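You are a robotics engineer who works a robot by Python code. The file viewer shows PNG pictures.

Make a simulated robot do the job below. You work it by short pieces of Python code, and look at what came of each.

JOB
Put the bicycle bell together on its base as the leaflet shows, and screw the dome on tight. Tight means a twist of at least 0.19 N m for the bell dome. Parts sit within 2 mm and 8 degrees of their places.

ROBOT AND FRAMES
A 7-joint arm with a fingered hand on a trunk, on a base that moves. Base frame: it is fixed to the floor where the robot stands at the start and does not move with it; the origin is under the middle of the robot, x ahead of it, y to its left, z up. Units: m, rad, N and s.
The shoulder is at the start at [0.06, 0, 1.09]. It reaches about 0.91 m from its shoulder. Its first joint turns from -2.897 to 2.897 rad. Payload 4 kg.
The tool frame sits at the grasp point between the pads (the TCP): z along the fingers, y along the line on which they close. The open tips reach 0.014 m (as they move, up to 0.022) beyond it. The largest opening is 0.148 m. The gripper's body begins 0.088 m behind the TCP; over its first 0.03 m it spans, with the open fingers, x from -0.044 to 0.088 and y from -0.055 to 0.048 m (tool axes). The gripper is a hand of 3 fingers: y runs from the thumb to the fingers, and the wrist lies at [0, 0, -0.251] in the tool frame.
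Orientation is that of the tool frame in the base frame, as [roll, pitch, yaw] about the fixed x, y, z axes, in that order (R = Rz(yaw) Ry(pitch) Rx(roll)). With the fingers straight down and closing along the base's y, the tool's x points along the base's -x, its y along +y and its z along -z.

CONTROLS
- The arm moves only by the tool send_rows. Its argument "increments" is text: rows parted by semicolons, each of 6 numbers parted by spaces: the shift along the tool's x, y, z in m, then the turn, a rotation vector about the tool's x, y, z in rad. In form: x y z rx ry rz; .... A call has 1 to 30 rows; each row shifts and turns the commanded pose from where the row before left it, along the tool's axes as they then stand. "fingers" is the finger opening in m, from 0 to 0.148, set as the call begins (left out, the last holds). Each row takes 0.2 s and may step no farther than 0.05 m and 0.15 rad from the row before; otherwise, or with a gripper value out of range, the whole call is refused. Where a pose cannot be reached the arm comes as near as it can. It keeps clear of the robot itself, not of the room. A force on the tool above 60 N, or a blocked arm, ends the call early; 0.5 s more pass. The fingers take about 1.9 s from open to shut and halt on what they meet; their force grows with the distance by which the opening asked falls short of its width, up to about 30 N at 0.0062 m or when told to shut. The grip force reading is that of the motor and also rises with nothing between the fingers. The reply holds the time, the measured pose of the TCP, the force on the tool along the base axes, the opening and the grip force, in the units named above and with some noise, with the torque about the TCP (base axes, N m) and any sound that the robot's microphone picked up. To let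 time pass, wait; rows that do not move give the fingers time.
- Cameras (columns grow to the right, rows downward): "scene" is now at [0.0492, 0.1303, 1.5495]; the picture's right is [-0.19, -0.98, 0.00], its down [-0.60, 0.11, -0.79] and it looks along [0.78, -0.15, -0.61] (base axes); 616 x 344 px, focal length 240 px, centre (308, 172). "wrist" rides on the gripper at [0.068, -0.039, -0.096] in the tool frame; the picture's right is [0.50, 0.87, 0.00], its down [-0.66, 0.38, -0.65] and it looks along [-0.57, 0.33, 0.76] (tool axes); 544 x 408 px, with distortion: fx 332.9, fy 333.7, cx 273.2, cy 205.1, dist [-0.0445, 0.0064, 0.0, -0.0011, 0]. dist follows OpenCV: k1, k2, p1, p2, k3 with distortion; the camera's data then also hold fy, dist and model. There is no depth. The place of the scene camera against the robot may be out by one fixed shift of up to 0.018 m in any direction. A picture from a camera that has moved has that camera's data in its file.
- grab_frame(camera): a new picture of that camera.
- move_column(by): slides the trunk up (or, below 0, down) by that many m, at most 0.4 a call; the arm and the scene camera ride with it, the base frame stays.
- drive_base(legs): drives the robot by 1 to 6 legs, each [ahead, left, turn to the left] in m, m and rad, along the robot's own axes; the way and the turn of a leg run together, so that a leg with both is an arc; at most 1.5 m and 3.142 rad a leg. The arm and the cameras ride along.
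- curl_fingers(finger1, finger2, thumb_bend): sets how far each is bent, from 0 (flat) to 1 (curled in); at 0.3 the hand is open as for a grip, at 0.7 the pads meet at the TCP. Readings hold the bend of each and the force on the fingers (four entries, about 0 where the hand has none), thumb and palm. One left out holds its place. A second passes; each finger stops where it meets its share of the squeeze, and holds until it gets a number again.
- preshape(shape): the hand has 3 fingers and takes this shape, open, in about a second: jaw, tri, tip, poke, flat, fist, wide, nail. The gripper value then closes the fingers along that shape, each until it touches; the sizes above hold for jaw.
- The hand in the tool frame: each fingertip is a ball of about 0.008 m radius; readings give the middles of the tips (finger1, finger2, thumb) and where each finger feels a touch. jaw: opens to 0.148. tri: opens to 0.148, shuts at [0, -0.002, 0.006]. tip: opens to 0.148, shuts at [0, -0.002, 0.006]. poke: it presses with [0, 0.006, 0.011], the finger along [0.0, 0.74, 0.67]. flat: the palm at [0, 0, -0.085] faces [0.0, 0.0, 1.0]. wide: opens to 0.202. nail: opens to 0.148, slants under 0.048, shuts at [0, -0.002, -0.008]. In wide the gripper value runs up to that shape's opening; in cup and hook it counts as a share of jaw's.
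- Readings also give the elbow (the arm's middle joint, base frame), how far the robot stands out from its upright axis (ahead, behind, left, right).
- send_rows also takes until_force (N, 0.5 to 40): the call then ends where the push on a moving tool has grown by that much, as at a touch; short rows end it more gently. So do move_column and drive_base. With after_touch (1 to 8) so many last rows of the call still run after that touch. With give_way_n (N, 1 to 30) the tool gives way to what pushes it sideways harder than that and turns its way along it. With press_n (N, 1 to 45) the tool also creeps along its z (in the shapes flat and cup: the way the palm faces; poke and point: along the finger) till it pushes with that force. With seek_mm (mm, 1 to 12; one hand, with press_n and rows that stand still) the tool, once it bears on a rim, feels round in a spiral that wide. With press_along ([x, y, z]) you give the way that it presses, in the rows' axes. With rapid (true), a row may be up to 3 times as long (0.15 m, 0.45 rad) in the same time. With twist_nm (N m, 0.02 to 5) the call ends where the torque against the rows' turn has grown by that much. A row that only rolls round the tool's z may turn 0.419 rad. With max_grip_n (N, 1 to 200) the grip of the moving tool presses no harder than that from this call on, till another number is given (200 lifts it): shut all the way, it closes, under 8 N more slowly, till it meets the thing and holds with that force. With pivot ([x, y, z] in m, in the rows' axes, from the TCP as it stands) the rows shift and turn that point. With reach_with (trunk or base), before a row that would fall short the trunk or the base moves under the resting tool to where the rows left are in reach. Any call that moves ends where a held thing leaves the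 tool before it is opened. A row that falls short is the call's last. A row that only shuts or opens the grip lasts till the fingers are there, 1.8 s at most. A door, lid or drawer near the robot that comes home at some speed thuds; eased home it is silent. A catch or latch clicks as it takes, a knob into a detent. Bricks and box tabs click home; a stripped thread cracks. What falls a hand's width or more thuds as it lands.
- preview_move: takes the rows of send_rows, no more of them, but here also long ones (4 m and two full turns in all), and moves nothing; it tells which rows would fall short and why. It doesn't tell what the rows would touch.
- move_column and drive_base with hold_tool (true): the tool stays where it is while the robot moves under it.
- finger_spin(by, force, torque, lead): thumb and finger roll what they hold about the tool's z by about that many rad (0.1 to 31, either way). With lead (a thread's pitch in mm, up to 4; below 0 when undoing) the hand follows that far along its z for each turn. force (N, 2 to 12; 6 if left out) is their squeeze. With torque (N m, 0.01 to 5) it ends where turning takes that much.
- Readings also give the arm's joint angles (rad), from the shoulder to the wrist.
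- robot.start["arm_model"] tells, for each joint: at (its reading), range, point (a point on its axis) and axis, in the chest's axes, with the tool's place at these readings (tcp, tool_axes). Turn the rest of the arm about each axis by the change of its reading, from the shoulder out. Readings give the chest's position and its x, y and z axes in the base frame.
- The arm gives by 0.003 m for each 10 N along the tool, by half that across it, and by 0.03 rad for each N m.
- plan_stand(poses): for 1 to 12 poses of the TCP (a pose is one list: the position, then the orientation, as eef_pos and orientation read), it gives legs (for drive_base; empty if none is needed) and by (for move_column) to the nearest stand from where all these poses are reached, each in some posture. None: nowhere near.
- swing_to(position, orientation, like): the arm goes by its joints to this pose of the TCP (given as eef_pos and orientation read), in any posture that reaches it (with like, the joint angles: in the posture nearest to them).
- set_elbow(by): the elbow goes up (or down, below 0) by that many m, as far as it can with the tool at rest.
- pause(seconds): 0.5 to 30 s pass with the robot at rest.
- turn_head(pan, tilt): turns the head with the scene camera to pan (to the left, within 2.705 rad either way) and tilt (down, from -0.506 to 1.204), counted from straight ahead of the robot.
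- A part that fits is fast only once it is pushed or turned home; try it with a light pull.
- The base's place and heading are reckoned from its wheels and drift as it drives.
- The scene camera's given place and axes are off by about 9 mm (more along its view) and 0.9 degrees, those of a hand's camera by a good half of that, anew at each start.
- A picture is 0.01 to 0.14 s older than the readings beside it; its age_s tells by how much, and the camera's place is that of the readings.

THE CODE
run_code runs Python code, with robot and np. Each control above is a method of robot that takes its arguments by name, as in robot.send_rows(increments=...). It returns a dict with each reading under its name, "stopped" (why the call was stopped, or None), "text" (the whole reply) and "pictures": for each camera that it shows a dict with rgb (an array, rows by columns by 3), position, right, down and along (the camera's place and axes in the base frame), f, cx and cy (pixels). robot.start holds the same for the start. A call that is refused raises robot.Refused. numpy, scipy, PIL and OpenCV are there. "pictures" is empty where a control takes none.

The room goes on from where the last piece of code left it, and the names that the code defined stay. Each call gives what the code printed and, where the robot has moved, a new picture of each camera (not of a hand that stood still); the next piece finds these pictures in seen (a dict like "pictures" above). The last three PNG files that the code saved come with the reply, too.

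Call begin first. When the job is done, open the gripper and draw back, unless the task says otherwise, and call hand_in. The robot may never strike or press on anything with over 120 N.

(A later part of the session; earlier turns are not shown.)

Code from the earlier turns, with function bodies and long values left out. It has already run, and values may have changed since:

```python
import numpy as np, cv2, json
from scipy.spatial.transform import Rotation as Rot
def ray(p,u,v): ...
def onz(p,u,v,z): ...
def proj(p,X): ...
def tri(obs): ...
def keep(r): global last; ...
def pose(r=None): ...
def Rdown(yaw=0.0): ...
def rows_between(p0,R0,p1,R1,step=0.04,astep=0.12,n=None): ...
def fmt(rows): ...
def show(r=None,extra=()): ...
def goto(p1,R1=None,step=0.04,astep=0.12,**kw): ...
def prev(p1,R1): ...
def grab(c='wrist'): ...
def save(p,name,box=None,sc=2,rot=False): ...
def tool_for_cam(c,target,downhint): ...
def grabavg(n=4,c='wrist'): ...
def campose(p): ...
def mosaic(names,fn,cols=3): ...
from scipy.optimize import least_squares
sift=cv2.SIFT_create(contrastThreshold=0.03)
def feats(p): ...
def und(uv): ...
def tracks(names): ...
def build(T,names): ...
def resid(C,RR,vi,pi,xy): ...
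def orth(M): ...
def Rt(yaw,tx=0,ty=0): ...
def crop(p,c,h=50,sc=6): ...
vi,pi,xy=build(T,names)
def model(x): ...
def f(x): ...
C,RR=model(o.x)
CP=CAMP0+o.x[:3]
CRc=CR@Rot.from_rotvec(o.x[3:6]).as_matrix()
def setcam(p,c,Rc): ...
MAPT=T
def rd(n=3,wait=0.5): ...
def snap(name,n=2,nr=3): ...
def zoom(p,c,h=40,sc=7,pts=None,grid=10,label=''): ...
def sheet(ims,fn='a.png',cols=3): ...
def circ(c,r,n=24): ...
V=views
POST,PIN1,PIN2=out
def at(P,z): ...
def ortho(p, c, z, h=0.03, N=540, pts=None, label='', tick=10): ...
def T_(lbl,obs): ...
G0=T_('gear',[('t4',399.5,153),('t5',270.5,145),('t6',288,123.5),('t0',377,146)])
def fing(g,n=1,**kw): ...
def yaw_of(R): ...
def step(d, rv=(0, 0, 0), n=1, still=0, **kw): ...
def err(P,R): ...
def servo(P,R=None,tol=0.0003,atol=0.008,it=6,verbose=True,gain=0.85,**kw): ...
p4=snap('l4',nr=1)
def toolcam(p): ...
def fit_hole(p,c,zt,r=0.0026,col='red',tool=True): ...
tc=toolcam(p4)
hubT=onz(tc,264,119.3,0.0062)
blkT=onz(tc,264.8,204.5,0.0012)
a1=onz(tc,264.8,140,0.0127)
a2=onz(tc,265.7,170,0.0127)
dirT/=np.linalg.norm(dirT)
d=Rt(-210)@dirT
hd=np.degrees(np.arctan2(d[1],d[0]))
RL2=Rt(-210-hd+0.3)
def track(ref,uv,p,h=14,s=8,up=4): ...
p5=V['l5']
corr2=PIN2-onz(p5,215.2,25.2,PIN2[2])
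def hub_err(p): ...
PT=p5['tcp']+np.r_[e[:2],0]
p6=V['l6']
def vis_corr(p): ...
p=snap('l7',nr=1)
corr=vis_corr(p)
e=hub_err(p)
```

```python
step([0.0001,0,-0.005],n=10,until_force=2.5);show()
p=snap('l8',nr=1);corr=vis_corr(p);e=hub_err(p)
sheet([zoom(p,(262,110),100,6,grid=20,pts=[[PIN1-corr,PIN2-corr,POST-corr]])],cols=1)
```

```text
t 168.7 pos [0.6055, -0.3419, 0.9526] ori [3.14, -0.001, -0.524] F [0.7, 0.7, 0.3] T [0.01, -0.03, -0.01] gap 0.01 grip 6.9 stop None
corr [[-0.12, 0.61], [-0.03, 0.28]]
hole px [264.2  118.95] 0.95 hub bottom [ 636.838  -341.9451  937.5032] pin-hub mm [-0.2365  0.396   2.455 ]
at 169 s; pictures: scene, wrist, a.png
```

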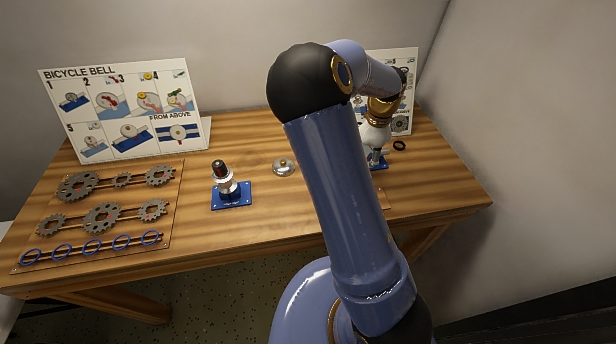

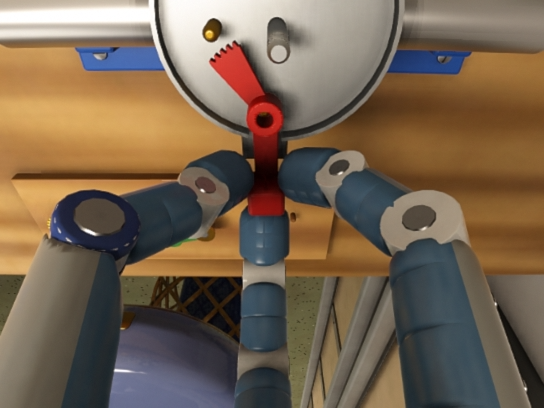

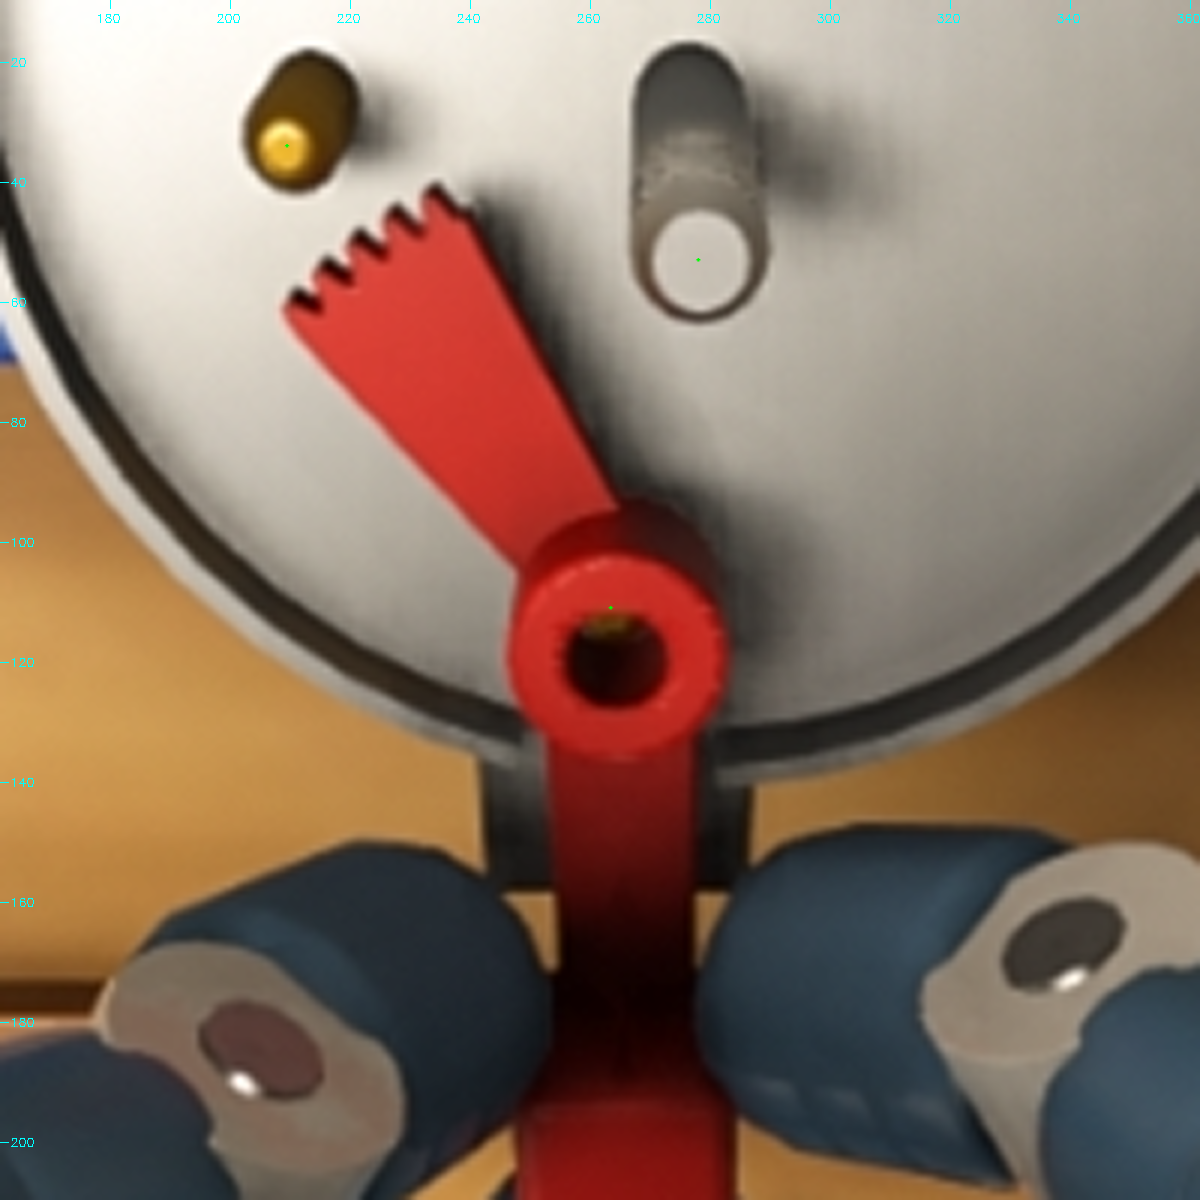

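```python
step([-0.0001,0.0005,-0.002],n=4,until_force=2.5);show()
step([0,0,-0.0075],n=15,until_force=2.5);show(extra=['finger forces','touch'])
p=snap('l9',nr=2);print(p['F']);corr=vis_corr(p);e=hub_err(p)
sheet([zoom(p,(262,110),100,6,grid=20,pts=[[PIN1-corr,PIN2-corr,POST-corr]])],cols=1)
```

```text
t 170.3 pos [0.6053, -0.339, 0.9509] ori [3.14, -0.001, -0.524] F [-0.3, 0.1, -0.7] T [0.01, 0.02, 0.02] gap 0.01 grip 6.2 stop None
t 172.8 pos [0.6047, -0.3406, 0.9448] ori [3.14, -0.001, -0.524] F [-0.1, -0.7, 0.2] T [-0.03, -0.01, 0.01] gap 0.0099 grip 7.4 stop stopped in row 10: the force on the tool changed by as much as was asked; the commanded pose now lies on the row's line, as far along as the tool got
   finger forces [9.4, 3.5, 0.0, 0.0, 8.2, 0.1]
   touch [[0.0105, 0.0037, 0.0065], [-0.0046, 0.003, 0.0056], [0.0013, -0.0084, 0.0057]]
[-0.1   0.    1.65]
corr [[0.2, 0.26], [0.26, 0.1]]
hole px [264.95 121.2 ] 0.62 hub bottom [ 635.6643 -341.2462  929.6036] pin-hub mm [ 0.9371 -0.3028 10.3547]
at 174 s; pictures: scene, wrist, a.png
```

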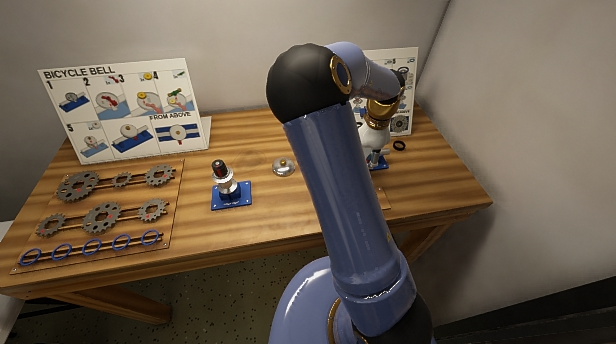

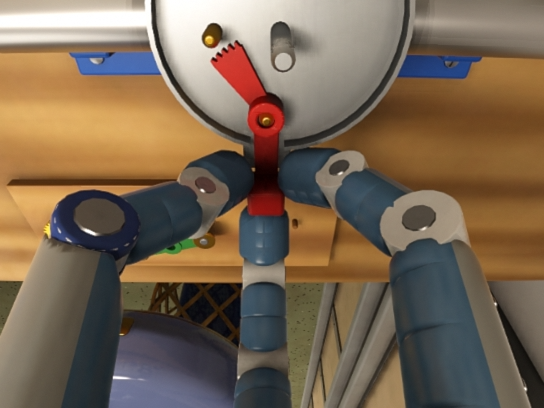

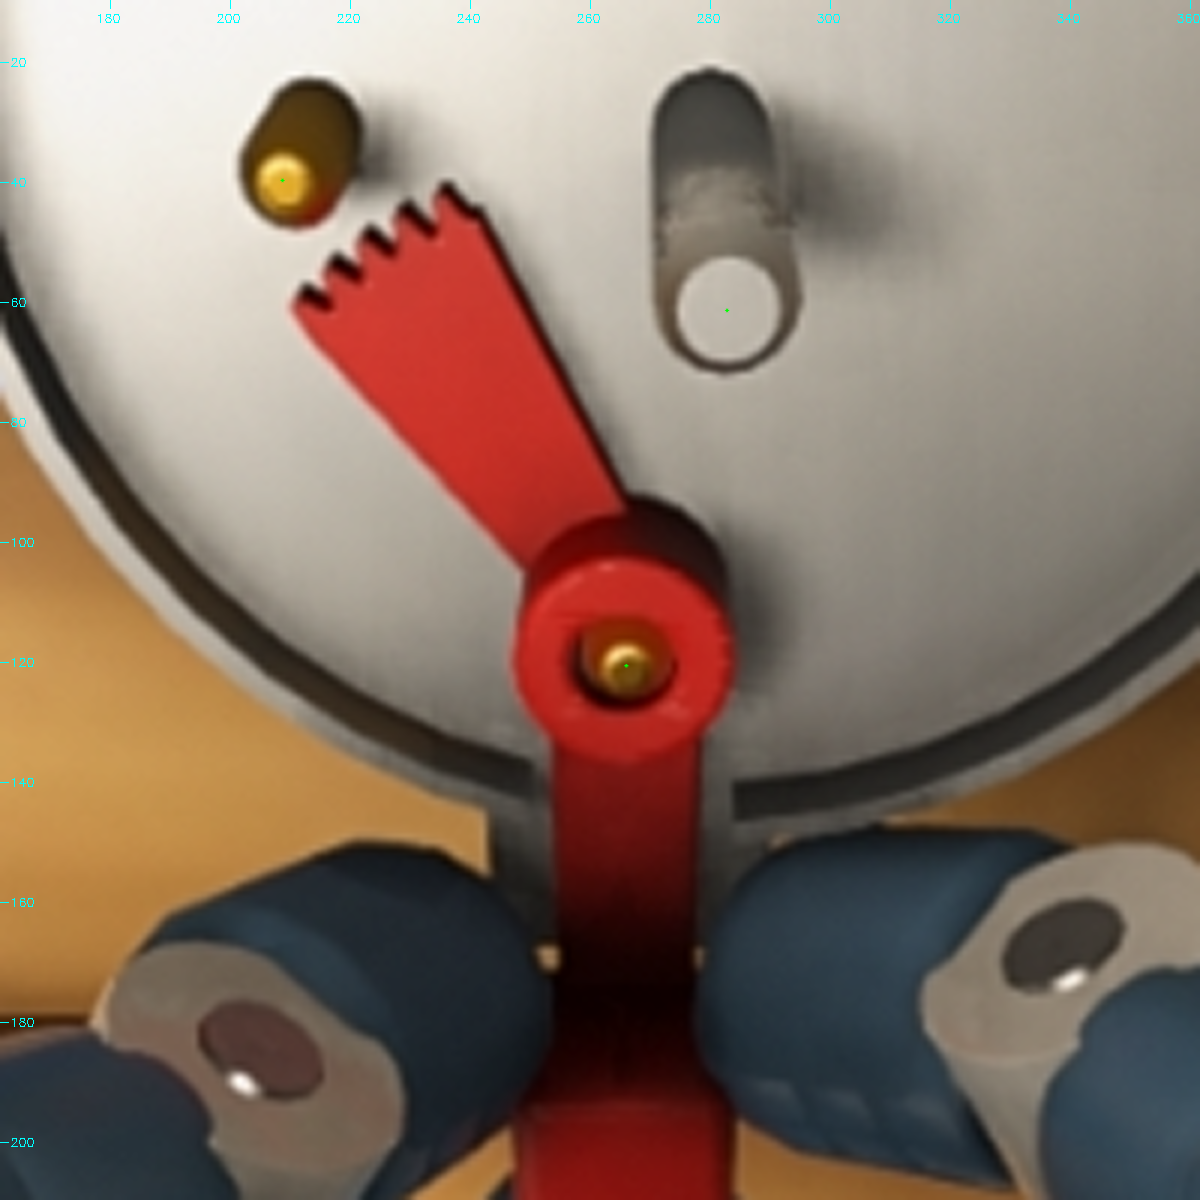

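```python
fing(0.018,2);fing(0.030,2);show(extra=['finger forces'])
step([0,0,0.012],n=4);step([0,0,0.04],n=2)
p=snap('l10',nr=1)
sheet([ortho(p,[0.635,-0.342],z,0.04,pts=[[PIN1,PIN2,POST]],label='l10') for z in(0.9325,0.939,0.944)],cols=3)
```

```text
t 176.1 pos [0.6048, -0.3406, 0.9445] ori [3.14, -0.001, -0.524] F [-0.3, -0.2, 0.3] T [0.02, -0.02, -0.01] gap 0.0291 grip 0.0 stop None
   finger forces [0.1, 0.1, 0.0, 0.0, 0.0, 0.1]
at 179 s; pictures: scene, wrist, a.png
```

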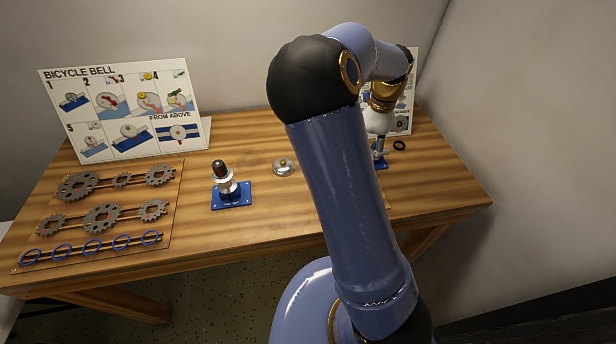

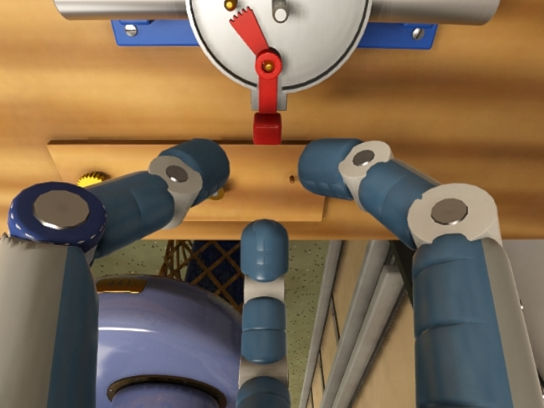

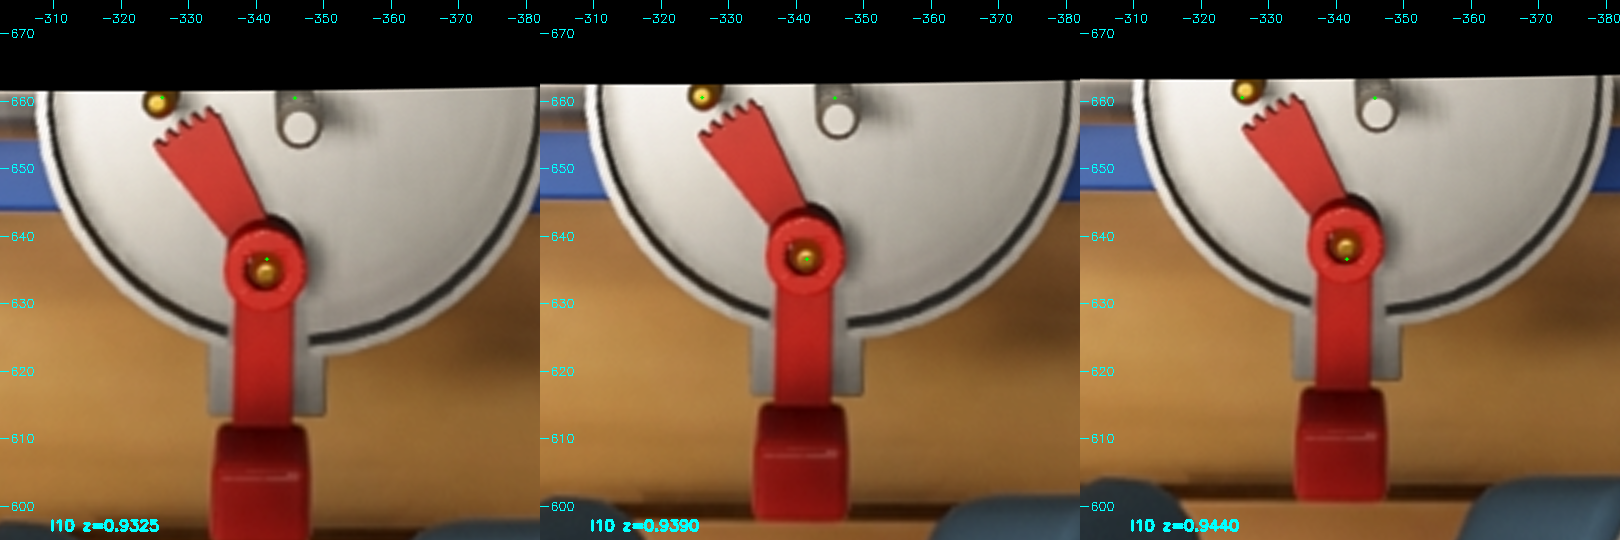

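```python
fing(0.044,1)
goto([0.56,-0.26,1.0],Rt(-200))
goto([0.520,-0.1996,0.915],Rt(-190),step=0.03);snap('g0',nr=1);show(extra=['joint angles'])
goto([0.520,-0.1996,0.93],Rt(-75));
goto([0.520,-0.1996,0.915],Rt(-75));snap('g1',nr=1)
goto([0.520,-0.1996,0.915],Rt(35));snap('g2',nr=1);show(extra=['joint angles'])
sheet([zoom(V[n],proj(V[n],G0)[0],45,6,label=n) for n in['g0','g1','g2']]+[ortho(V[n],G0,0.877,0.02,label=n,tick=5) for n in['g0','g1','g2']])
```

```text
t 182.2 pos [0.5184, -0.2004, 0.9152] ori [-3.139, 0.001, -0.175] F [-0.2, -0.7, 0.0] T [0.0, -0.02, 0.01] gap 0.0432 grip 0.1 stop None
   joint angles [-0.995, 0.459, -1.134, 2.307, 0.642, 0.737, 1.145]
t 191.4 pos [0.5185, -0.1991, 0.914] ori [3.136, 0.001, -2.53] F [-0.7, -0.2, -0.6] T [0.0, 0.01, -0.02] gap 0.0432 grip 0.0 stop None
   joint angles [-0.283, 0.237, -0.297, 2.3, 0.126, 0.618, -2.29]
at 191 s; pictures: scene, wrist, a.png
```

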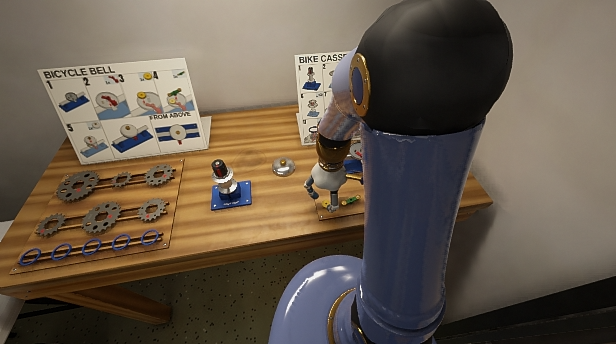

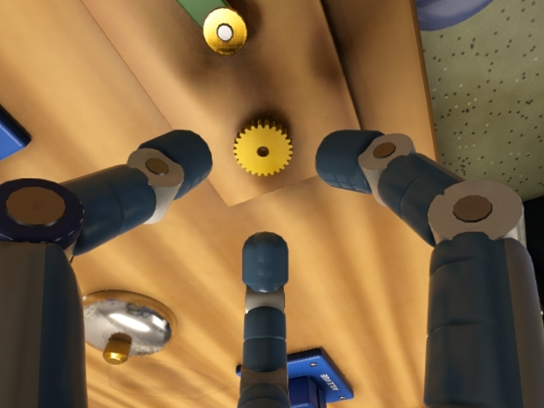

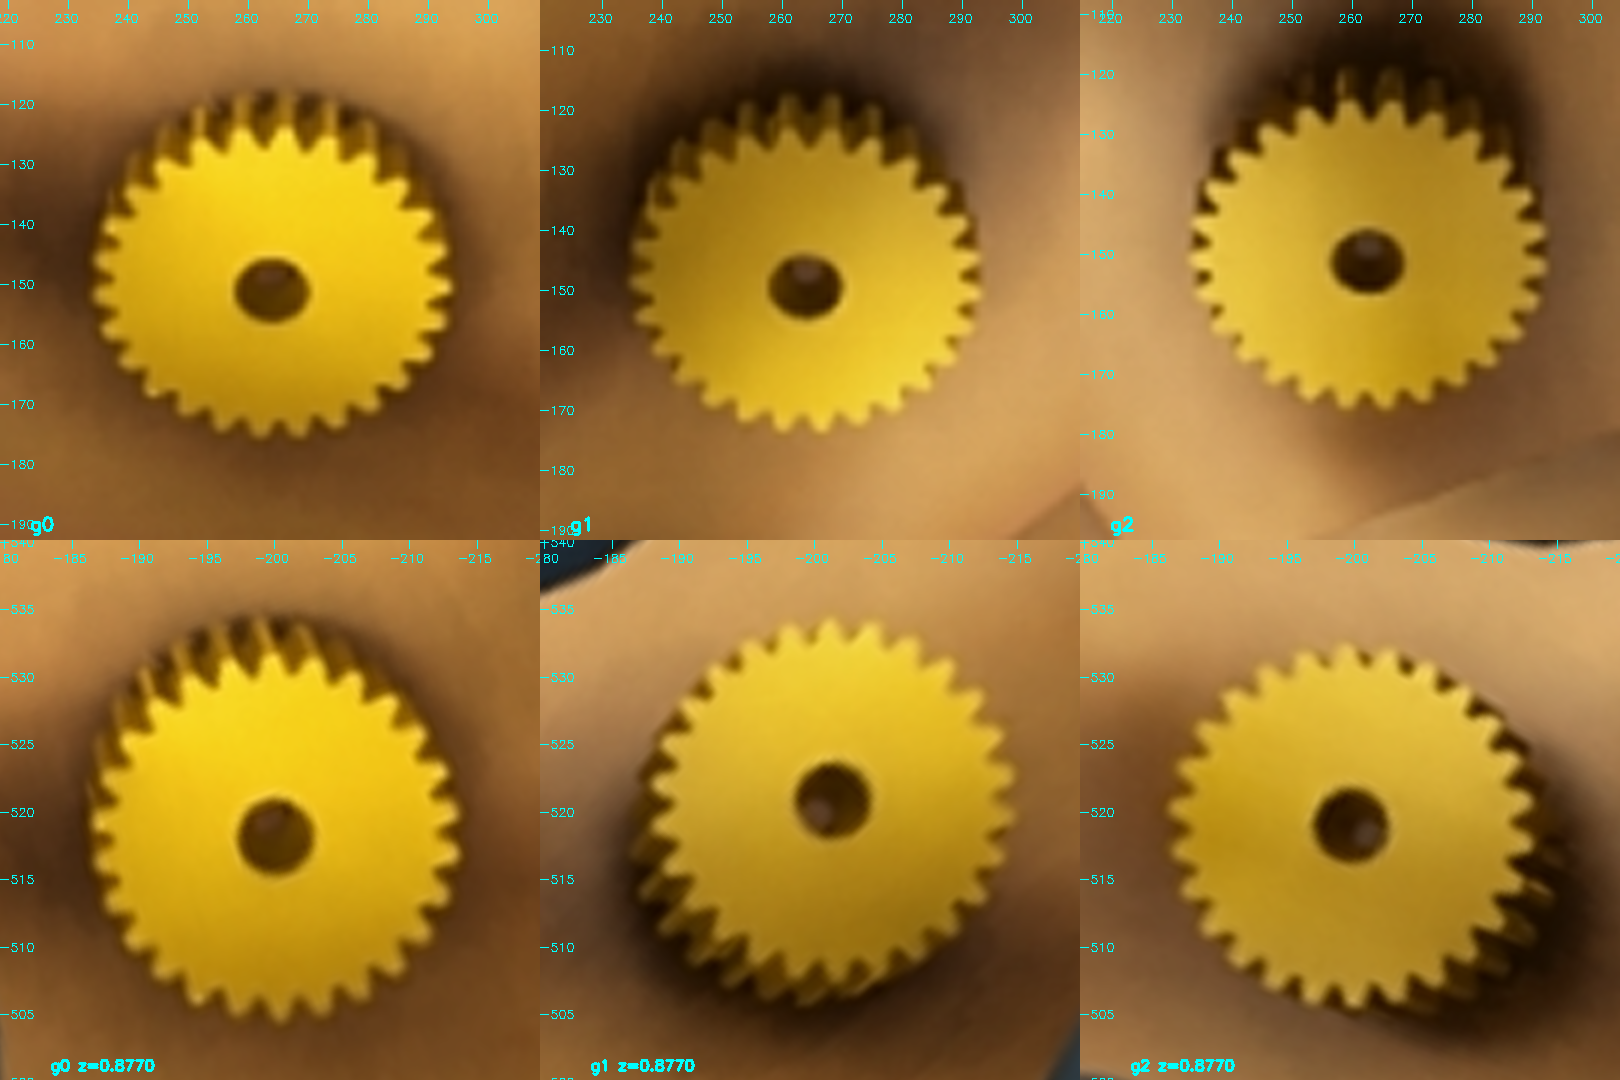

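```python
G1=T_('gear',[('g0',264,151),('g1',264,149.4),('g2',262.7,151.3),('t4',399.1,152.6),('t5',270.1,144.7),('t6',287.4,123.1)])
p=V['g2'];gT=onz(toolcam(p),262.7,151.3,p['tcp'][2]-G1[2]);print(gT)
def tstep(d,rv=(0,0,0),n=1,still=0,**kw):
    rows=[np.r_[np.array(d,float)/n,np.array(rv,float)/n]]*n+[np.zeros(6)]*still
    return keep(robot.send_rows(increments=fmt(rows),**kw))
tstep([gT[0],gT[1],0.024],n=4,still=1);show()
r=tstep([0,0,0.011],n=22,until_force=1.8);show(extra=['finger forces','touch'])
p=snap('g3',nr=2);print(p['F'],p['tips'])
sheet([zoom(p,(264,195),60,8,pts=[[p['tcp']+p['R']@[0,0,z] for z in(0.0035,0.0055)],p['tcp']+circ([0,0,0.0045],0.0135,28)@p['R'].T])],cols=1)
```

```text
gear [ 519.6 -200.   878.6] err 2.0
[ 0.0009 -0.0014  0.0354]
t 192.5 pos [0.518, -0.1991, 0.8912] ori [3.136, 0.001, -2.53] F [-0.6, 0.0, -0.5] T [-0.01, -0.02, 0.0] gap 0.0432 grip 0.1 stop None
t 196.2 pos [0.5189, -0.1989, 0.8816] ori [3.138, 0.001, -2.53] F [-0.2, -1.1, 0.6] T [-0.05, -0.02, 0.0] gap 0.0437 grip 0.2 stop stopped in row 16: the force on the tool changed by as much as was asked; the commanded pose now lies on the row's line, as far along as the tool got
   finger forces [0.0, 0.1, 0.1, 0.0, 0.9, 0.0]
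   touch [None, None, [0.0011, -0.0342, 0.0149]]
[ 0.5 -0.2  1. ] [[ 0.027   0.0159  0.0057]
 [-0.0259  0.015   0.0064]
 [ 0.0001 -0.0297  0.0057]]
at 197 s; pictures: scene, wrist, a.png
```

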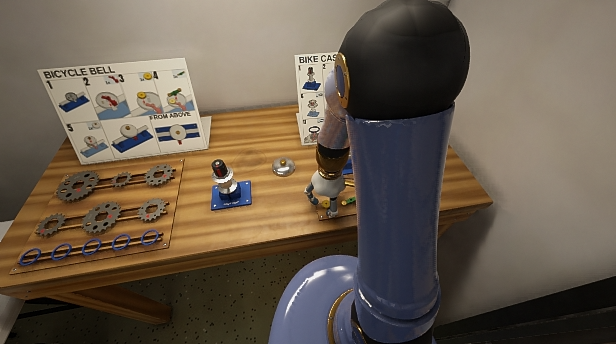

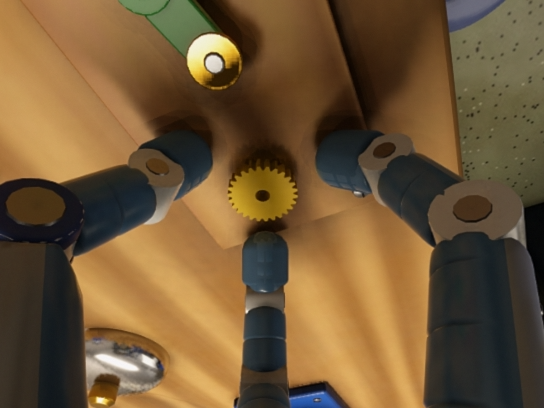

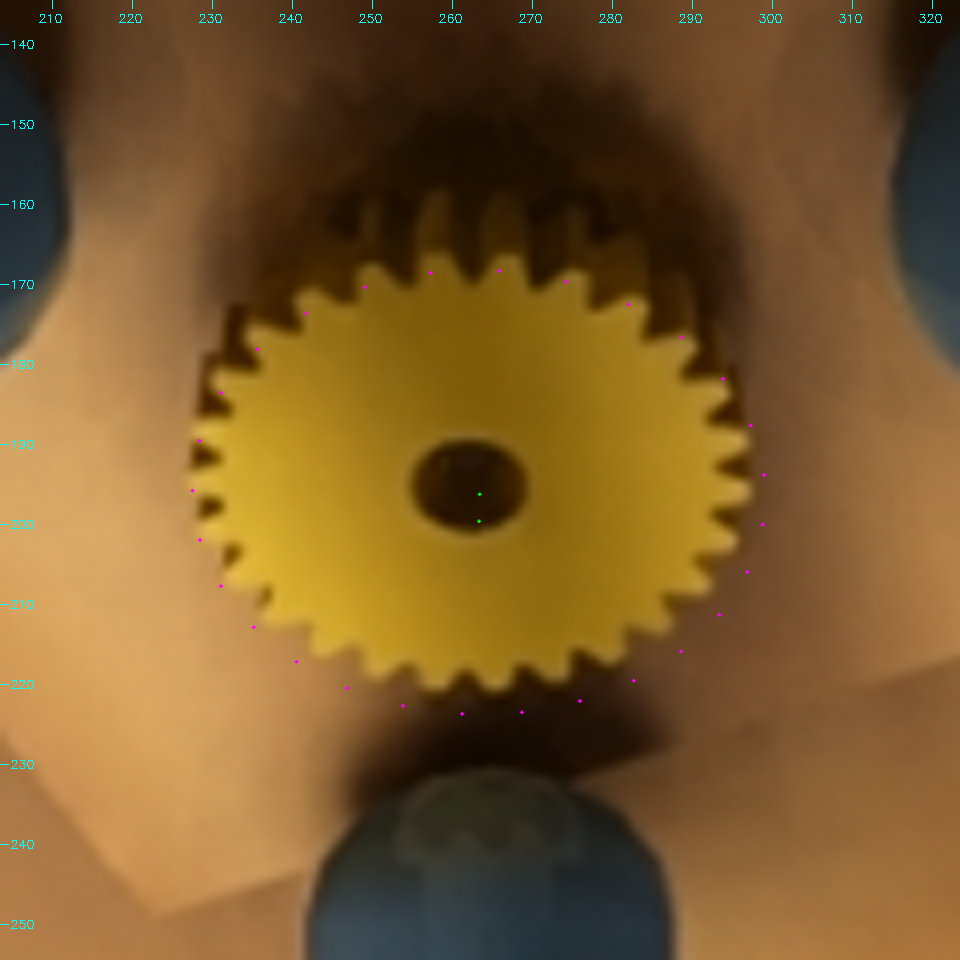

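```python
fing(0.032,2);show(extra=['finger forces','touch','fingertips'])
fing(0.0,4,max_grip_n=6);show(extra=['finger forces','touch','fingertips','mean force'])
p=snap('g4',nr=2);print(p['F'],p['tips']);show(extra=['finger forces','touch'])
sheet([zoom(p,(264,195),70,8,pts=[[p['tcp']+p['R']@[0,0,z] for z in(0.0035,0.0055)]])],cols=1)
```

```text
t 198.2 pos [0.5188, -0.1988, 0.8814] ori [3.136, 0.001, -2.53] F [0.2, 0.5, -0.6] T [-0.05, 0.02, 0.0] gap 0.0316 grip 0.1 stop None
   finger forces [0.0, 0.0, 0.1, 0.0, 0.3, 0.1]
   touch [None, None, [0.0016, -0.0255, 0.0153]]
   fingertips [[0.0203, 0.0114, 0.0062], [-0.0212, 0.0125, 0.0062], [0.0003, -0.0226, 0.0056]]
t 199.8 pos [0.5191, -0.1991, 0.8814] ori [3.136, 0.001, -2.53] F [0.3, 0.0, -0.5] T [-0.01, 0.0, -0.02] gap 0.0223 grip 5.6 stop None
   finger forces [5.0, 5.1, 0.0, 0.2, 5.7, 0.0]
   touch [[0.0108, 0.0057, 0.0062], [-0.0104, 0.0063, 0.0047], [0.0003, -0.0137, 0.0062]]
   fingertips [[0.0166, 0.0084, 0.0056], [-0.0166, 0.0079, 0.0052], [0.0004, -0.0181, 0.0065]]
   mean force [0.38, -0.37, 0.63]
[ 0.05 -0.05 -0.1 ] [[ 0.0155  0.0101  0.0052]
 [-0.0166  0.0079  0.0052]
 [ 0.0004 -0.0181  0.0065]]
t 200.8 pos [0.5191, -0.1991, 0.8814] ori [3.136, 0.001, -2.53] F [0.3, 0.4, 0.1] T [-0.01, 0.01, -0.02] gap 0.0225 grip 6.2 stop None
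   finger forces [5.0, 5.1, 0.1, 0.0, 5.7, 0.0]
   touch [[0.0109, 0.0061, 0.0061], [-0.0102, 0.0063, 0.0049], [-0.0001, -0.014, 0.0069]]
at 201 s; pictures: scene, wrist, a.png
```

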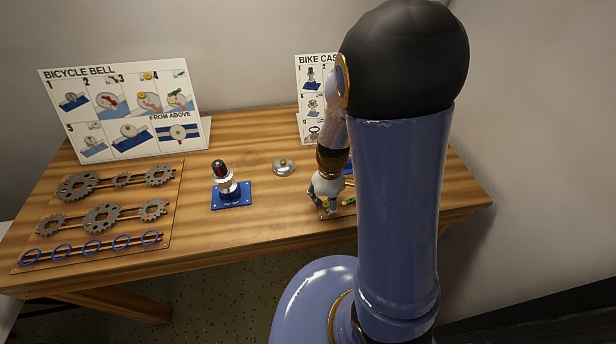

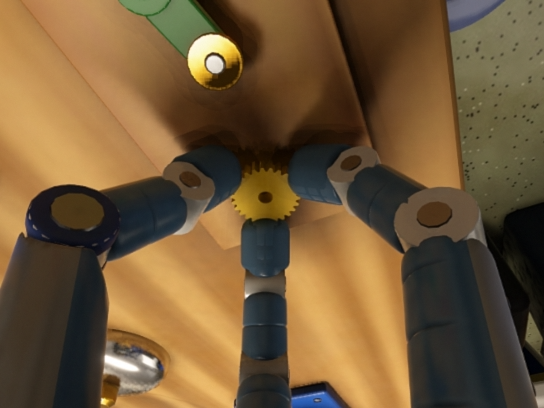

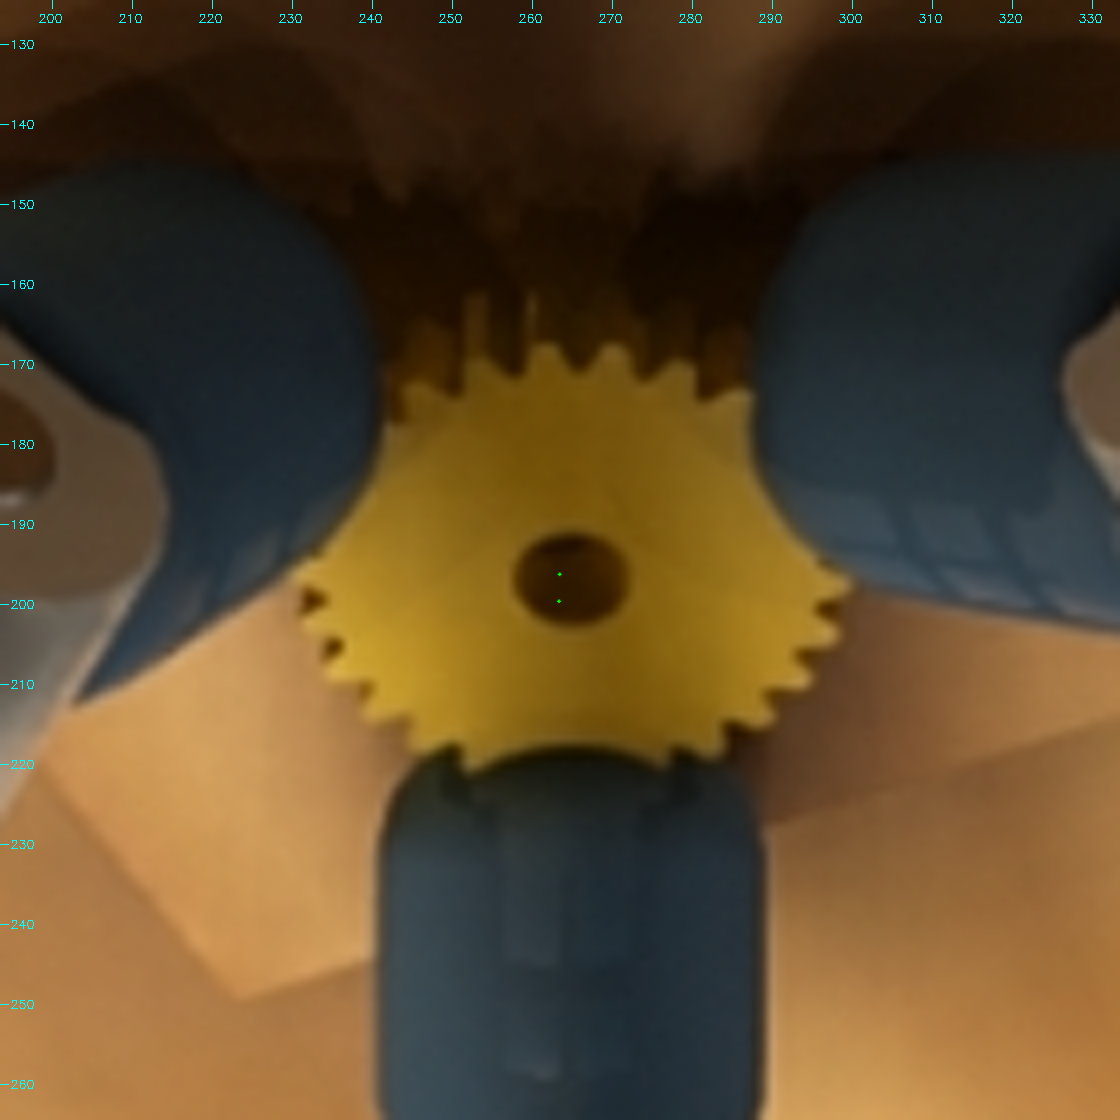

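```python
tstep([0,0,-0.012],n=8);show(extra=['finger forces','touch'])
tstep([0,0,-0.02],n=4)
p=snap('g5',nr=2);print(p['F'],p['tips']);show(extra=['finger forces','touch'])
sheet([zoom(p,(264,195),70,8,pts=[[p['tcp']+p['R']@[0,0,z] for z in(0.0035,0.0055)]])],cols=1)
```

```text
t 202.7 pos [0.5193, -0.1982, 0.8949] ori [3.138, 0.001, -2.53] F [1.3, 0.4, -0.2] T [0.03, -0.02, -0.04] gap 0.023 grip 6.2 stop None
   finger forces [5.2, 5.1, 0.0, 0.0, 5.8, 0.0]
   touch [[0.0106, 0.006, 0.0049], [-0.0101, 0.0063, 0.0044], [-0.0001, -0.0132, 0.0058]]
[0.5  0.45 0.4 ] [[ 0.0157  0.0087  0.0052]
 [-0.0166  0.0079  0.0052]
 [ 0.0004 -0.0181  0.0065]]
t 204.7 pos [0.52, -0.2004, 0.9143] ori [3.136, 0.001, -2.53] F [0.5, 0.8, 0.6] T [-0.01, -0.01, -0.05] gap 0.023 grip 5.6 stop None
   finger forces [5.2, 5.0, 0.0, 0.0, 5.9, 0.1]
   touch [[0.0104, 0.0059, 0.0052], [-0.0109, 0.0061, 0.0049], [0.0, -0.0139, 0.0061]]
at 205 s; pictures: scene, wrist, a.png
```

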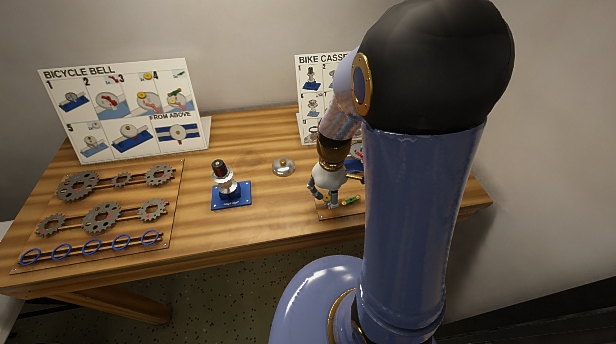

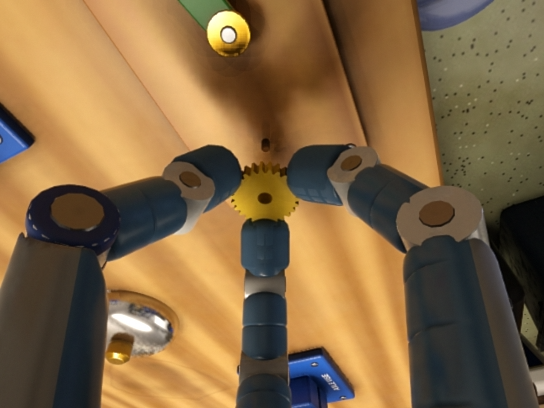

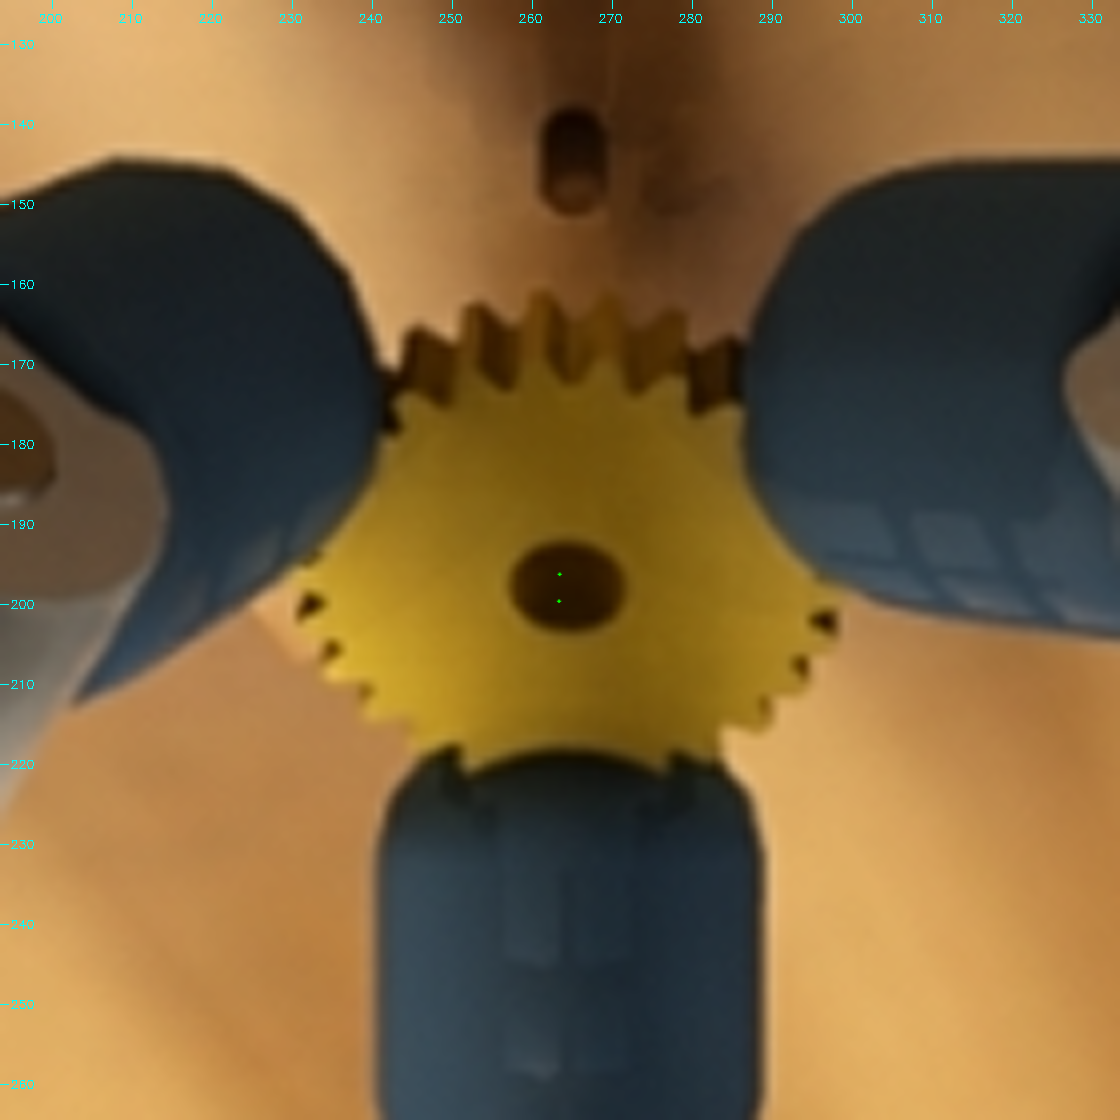

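```python
p=V['g5'];gT=onz(toolcam(p),264.4,197.8,0.0044);print(gT)
RG=Rt(38)
step([0,0,0.08],n=4)
PT=at(PIN2,0.99)-RG@np.r_[gT[:2],0]
goto(PT,RG,step=0.02);show(extra=['finger forces','joint angles'])
keep(robot.pause(seconds=0.5))
goto(at(PT,0.980),RG,step=0.005)
p=snap('g6',nr=1);show()
sheet([zoom(p,(264,150),100,6,grid=20,pts=[[PIN1,PIN2,POST],np.vstack([circ(at(PIN2,0.930),0.002,12),circ(at(POST,0.930),0.0025,12)])])],cols=1)
```

```text
[0.0003 0.0002 0.0044]
t 208.6 pos [0.6596, -0.3252, 0.9893] ori [3.14, -0.002, -2.478] F [1.1, -0.5, 0.4] T [-0.02, -0.02, 0.01] gap 0.0225 grip 6.0 stop None
   finger forces [4.6, 4.7, 0.0, 0.0, 5.9, 0.1]
   joint angles [-0.003, 0.496, -0.353, 1.627, 0.19, 1.056, -2.637]
t 210.3 pos [0.6616, -0.3267, 0.9807] ori [3.139, 0.001, -2.479] F [0.0, -0.2, 0.3] T [0.0, 0.0, 0.04] gap 0.0228 grip 6.0 stop None
at 210 s; pictures: scene, wrist, a.png
```

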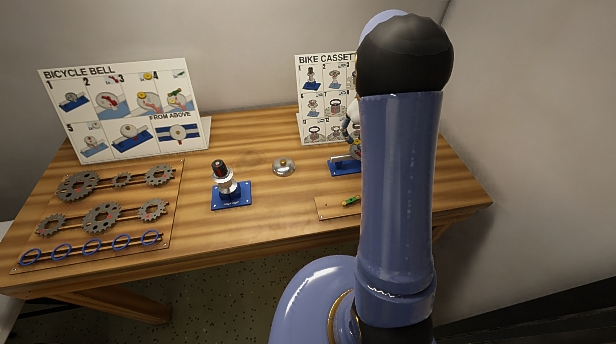

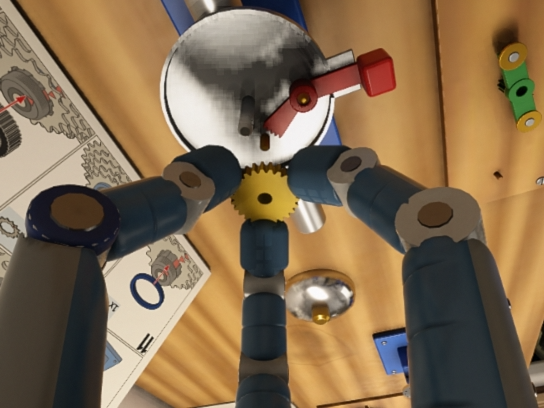

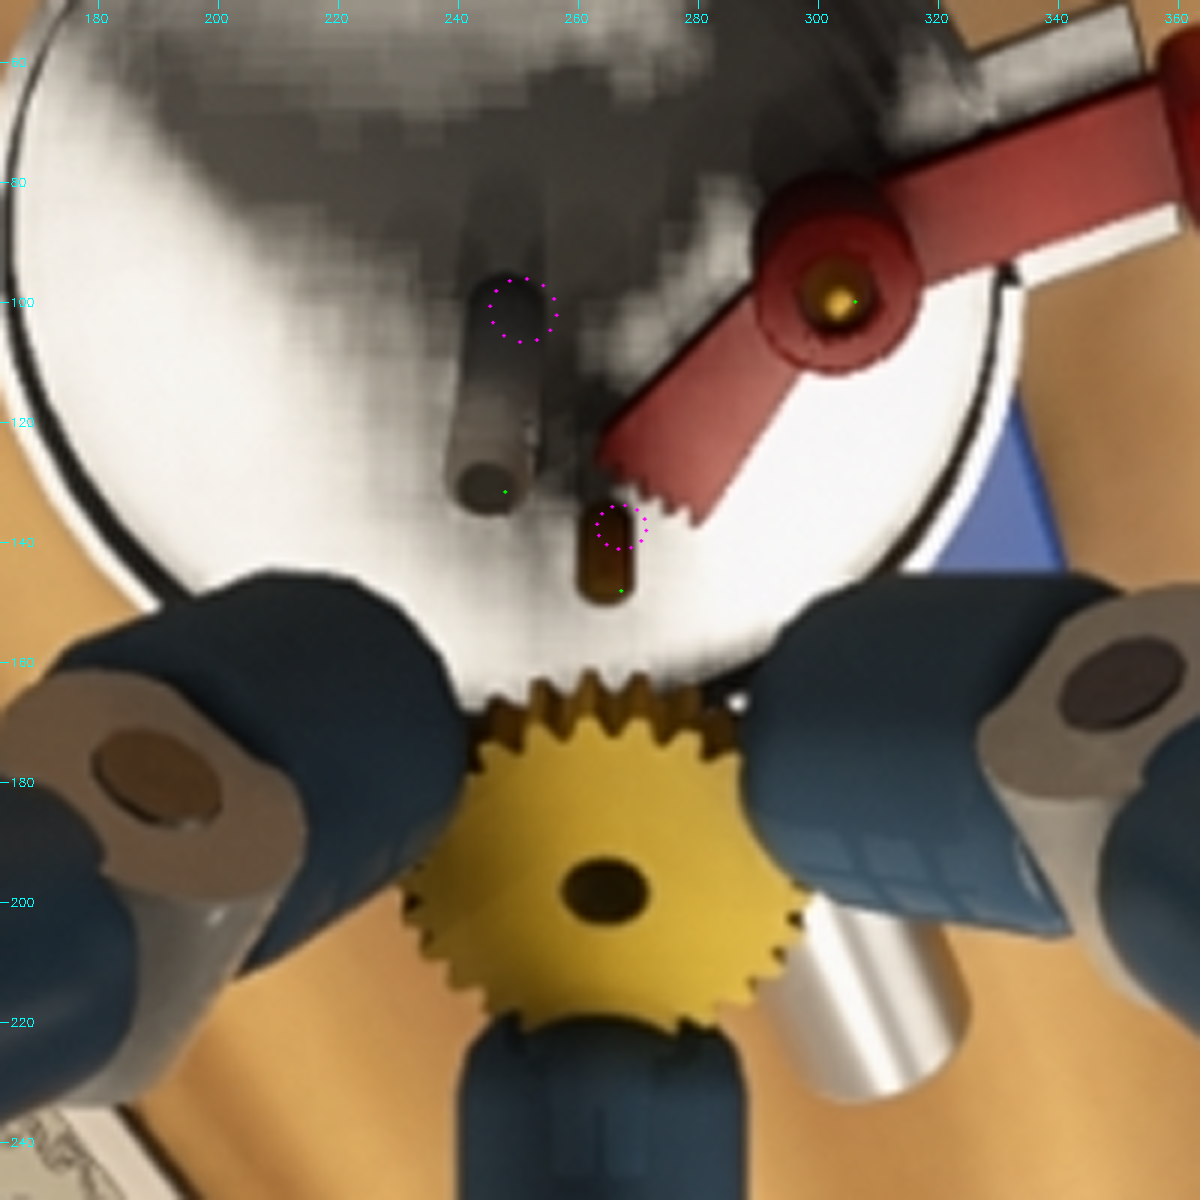

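```python
MD=[];MX=[]
e_,X_=resid(C,RR,vi,pi,xy);bad=np.zeros(len(MAPT));np.maximum.at(bad,pi,np.linalg.norm(e_,axis=1))
for j,t in enumerate(MAPT):
    if bad[j]>0.7: continue
    for n,uv in t:
        i=np.argmin(np.linalg.norm(V[n]['kp']-uv,axis=1));MD.append(V[n]['des'][i]);MX.append(np.r_[X_[j],j])
MD=np.array(MD,np.float32);MX=np.array(MX);print(MD.shape)
def localize(p,manual=(),use_sift=True,verbose=True):
    P0,R0=p['tcp'],p['R'];setcam(p,P0+R0@CP,R0@CRc)
    Xs=[];UV=[]
    if use_sift:
        g=cv2.resize(cv2.cvtColor(p['rgb'],cv2.COLOR_RGB2GRAY),None,fx=2,fy=2,interpolation=cv2.INTER_CUBIC)
        kp,d=sift.detectAndCompute(g,None);kp=(np.array([k.pt for k in kp])-0.25+0.5)/2-0.5
        pr=proj(p,MX[:,:3]);front=(MX[:,:3]-p['position'])@p['along']>0.05
        for uv,dd in zip(kp,d):
            idx=np.where(front&(np.abs(pr-uv).max(1)<6))[0]
            if len(idx)==0: continue
            ds=np.linalg.norm(MD[idx]-dd,axis=1);k=np.argmin(ds)
            if ds[k]<220: Xs.append(MX[idx[k],:3]);UV.append(uv)
    ns=len(Xs);w=[1/0.35]*ns
    for Xw,uv in manual: Xs.append(Xw);UV.append(uv);w.append(1/0.25)
    Xs=np.array(Xs);UV=und(np.array(UV));w=np.array(w)
    def f(x,raw=False):
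        R=Rot.from_rotvec(x[3:]).as_matrix()@R0;c=P0+x[:3]+R@CP
        q=(Xs-c)@(R@CRc);e=(q[:,:2]/q[:,2:]-UV)*333
        if raw: return e
        e=e*w[:,None];a=np.linalg.norm(e,axis=1);ww=np.sqrt(4*np.log1p(a*a/4))/np.maximum(a,1e-9);ww[ns:]=1
        return np.r_[(e*ww[:,None]).ravel(),x[:3]/0.0006,x[3:]/0.002]
    o=least_squares(f,np.zeros(6),x_scale=0.001);e=f(o.x,True)
    p['Rv']=Rot.from_rotvec(o.x[3:]).as_matrix()@R0;p['tcpv']=P0+o.x[:3]
    setcam(p,p['tcpv']+p['Rv']@CP,p['Rv']@CRc)
    if verbose: print('loc n',ns,'med',np.round(np.median(np.linalg.norm(e[:ns],axis=1)),2) if ns else None,'manual',np.round(e[ns:],1).tolist(),'dx',np.round(o.x*1000,2),'sd',np.round(np.sqrt(np.diag(np.linalg.inv(o.jac.T@o.jac)))[:3]*1000,2))
    return p['tcpv'],p['Rv']
p=V['g6']
P,R=localize(p);print((PIN2-(P+R@gT))*1000)
P,R=localize(p,[(POST,(245,131)),(PIN1,(303.5,99.8)),(PIN2,(264.7,147.5))]);print((PIN2-(P+R@gT))*1000)
P,R=localize(p,[(POST,(245,131)),(PIN1,(303.5,99.8)),(PIN2,(264.7,147.5))],use_sift=False);print((PIN2-(P+R@gT))*1000)
```

```text
(7033, 128)
loc n 188 med 0.33 manual [] dx [-1.24  0.24  0.66 -2.74 -0.28  0.54] sd [0.16 0.14 0.2 ]
[  0.5967   0.4333 -37.1642]
loc n 188 med 0.34 manual [[0.1, 0.1], [-0.2, -0.1], [0.0, 0.2]] dx [-1.09  0.22  0.77 -2.58  0.93  0.71] sd [0.06 0.06 0.11]
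[  0.4497   0.4541 -37.2808]
loc n 0 med None manual [[0.0, 0.1], [-0.0, -0.2], [0.1, 0.2]] dx [-1.    0.36  0.36 -0.09  0.09  0.66] sd [0.12 0.2  0.39]
[  0.3547   0.3059 -36.8677]
at 210 s; pictures: none, as the robot has not moved
```

```python
step([0.00045,0.00045,-0.004],n=2,still=1)
step([0,0,-0.019],n=10,until_force=2.5);show(extra=['finger forces'])
p=snap('g7',nr=1);P,R=localize(p);print((PIN2-(P+R@gT))*1000)
sheet([zoom(p,(264,160),80,7,grid=10,pts=[[PIN1,PIN2,POST],np.vstack([circ(at(PIN2,0.930),0.002,12),circ(at(POST,0.930),0.0025,12)])])],cols=1)
```

```text
t 213.6 pos [0.6602, -0.3257, 0.9573] ori [3.139, 0.001, -2.479] F [-0.1, -0.6, 0.2] T [0.03, -0.01, 0.02] gap 0.0228 grip 5.9 stop None
   finger forces [4.8, 4.9, 0.0, 0.0, 5.7, 0.1]
loc n 129 med 0.36 manual [] dx [ 1.29 -0.49 -0.47 -2.94 -0.32  0.81] sd [0.18 0.15 0.24]
[ -0.3309   0.1604 -12.7414]
at 214 s; pictures: scene, wrist, a.png
```

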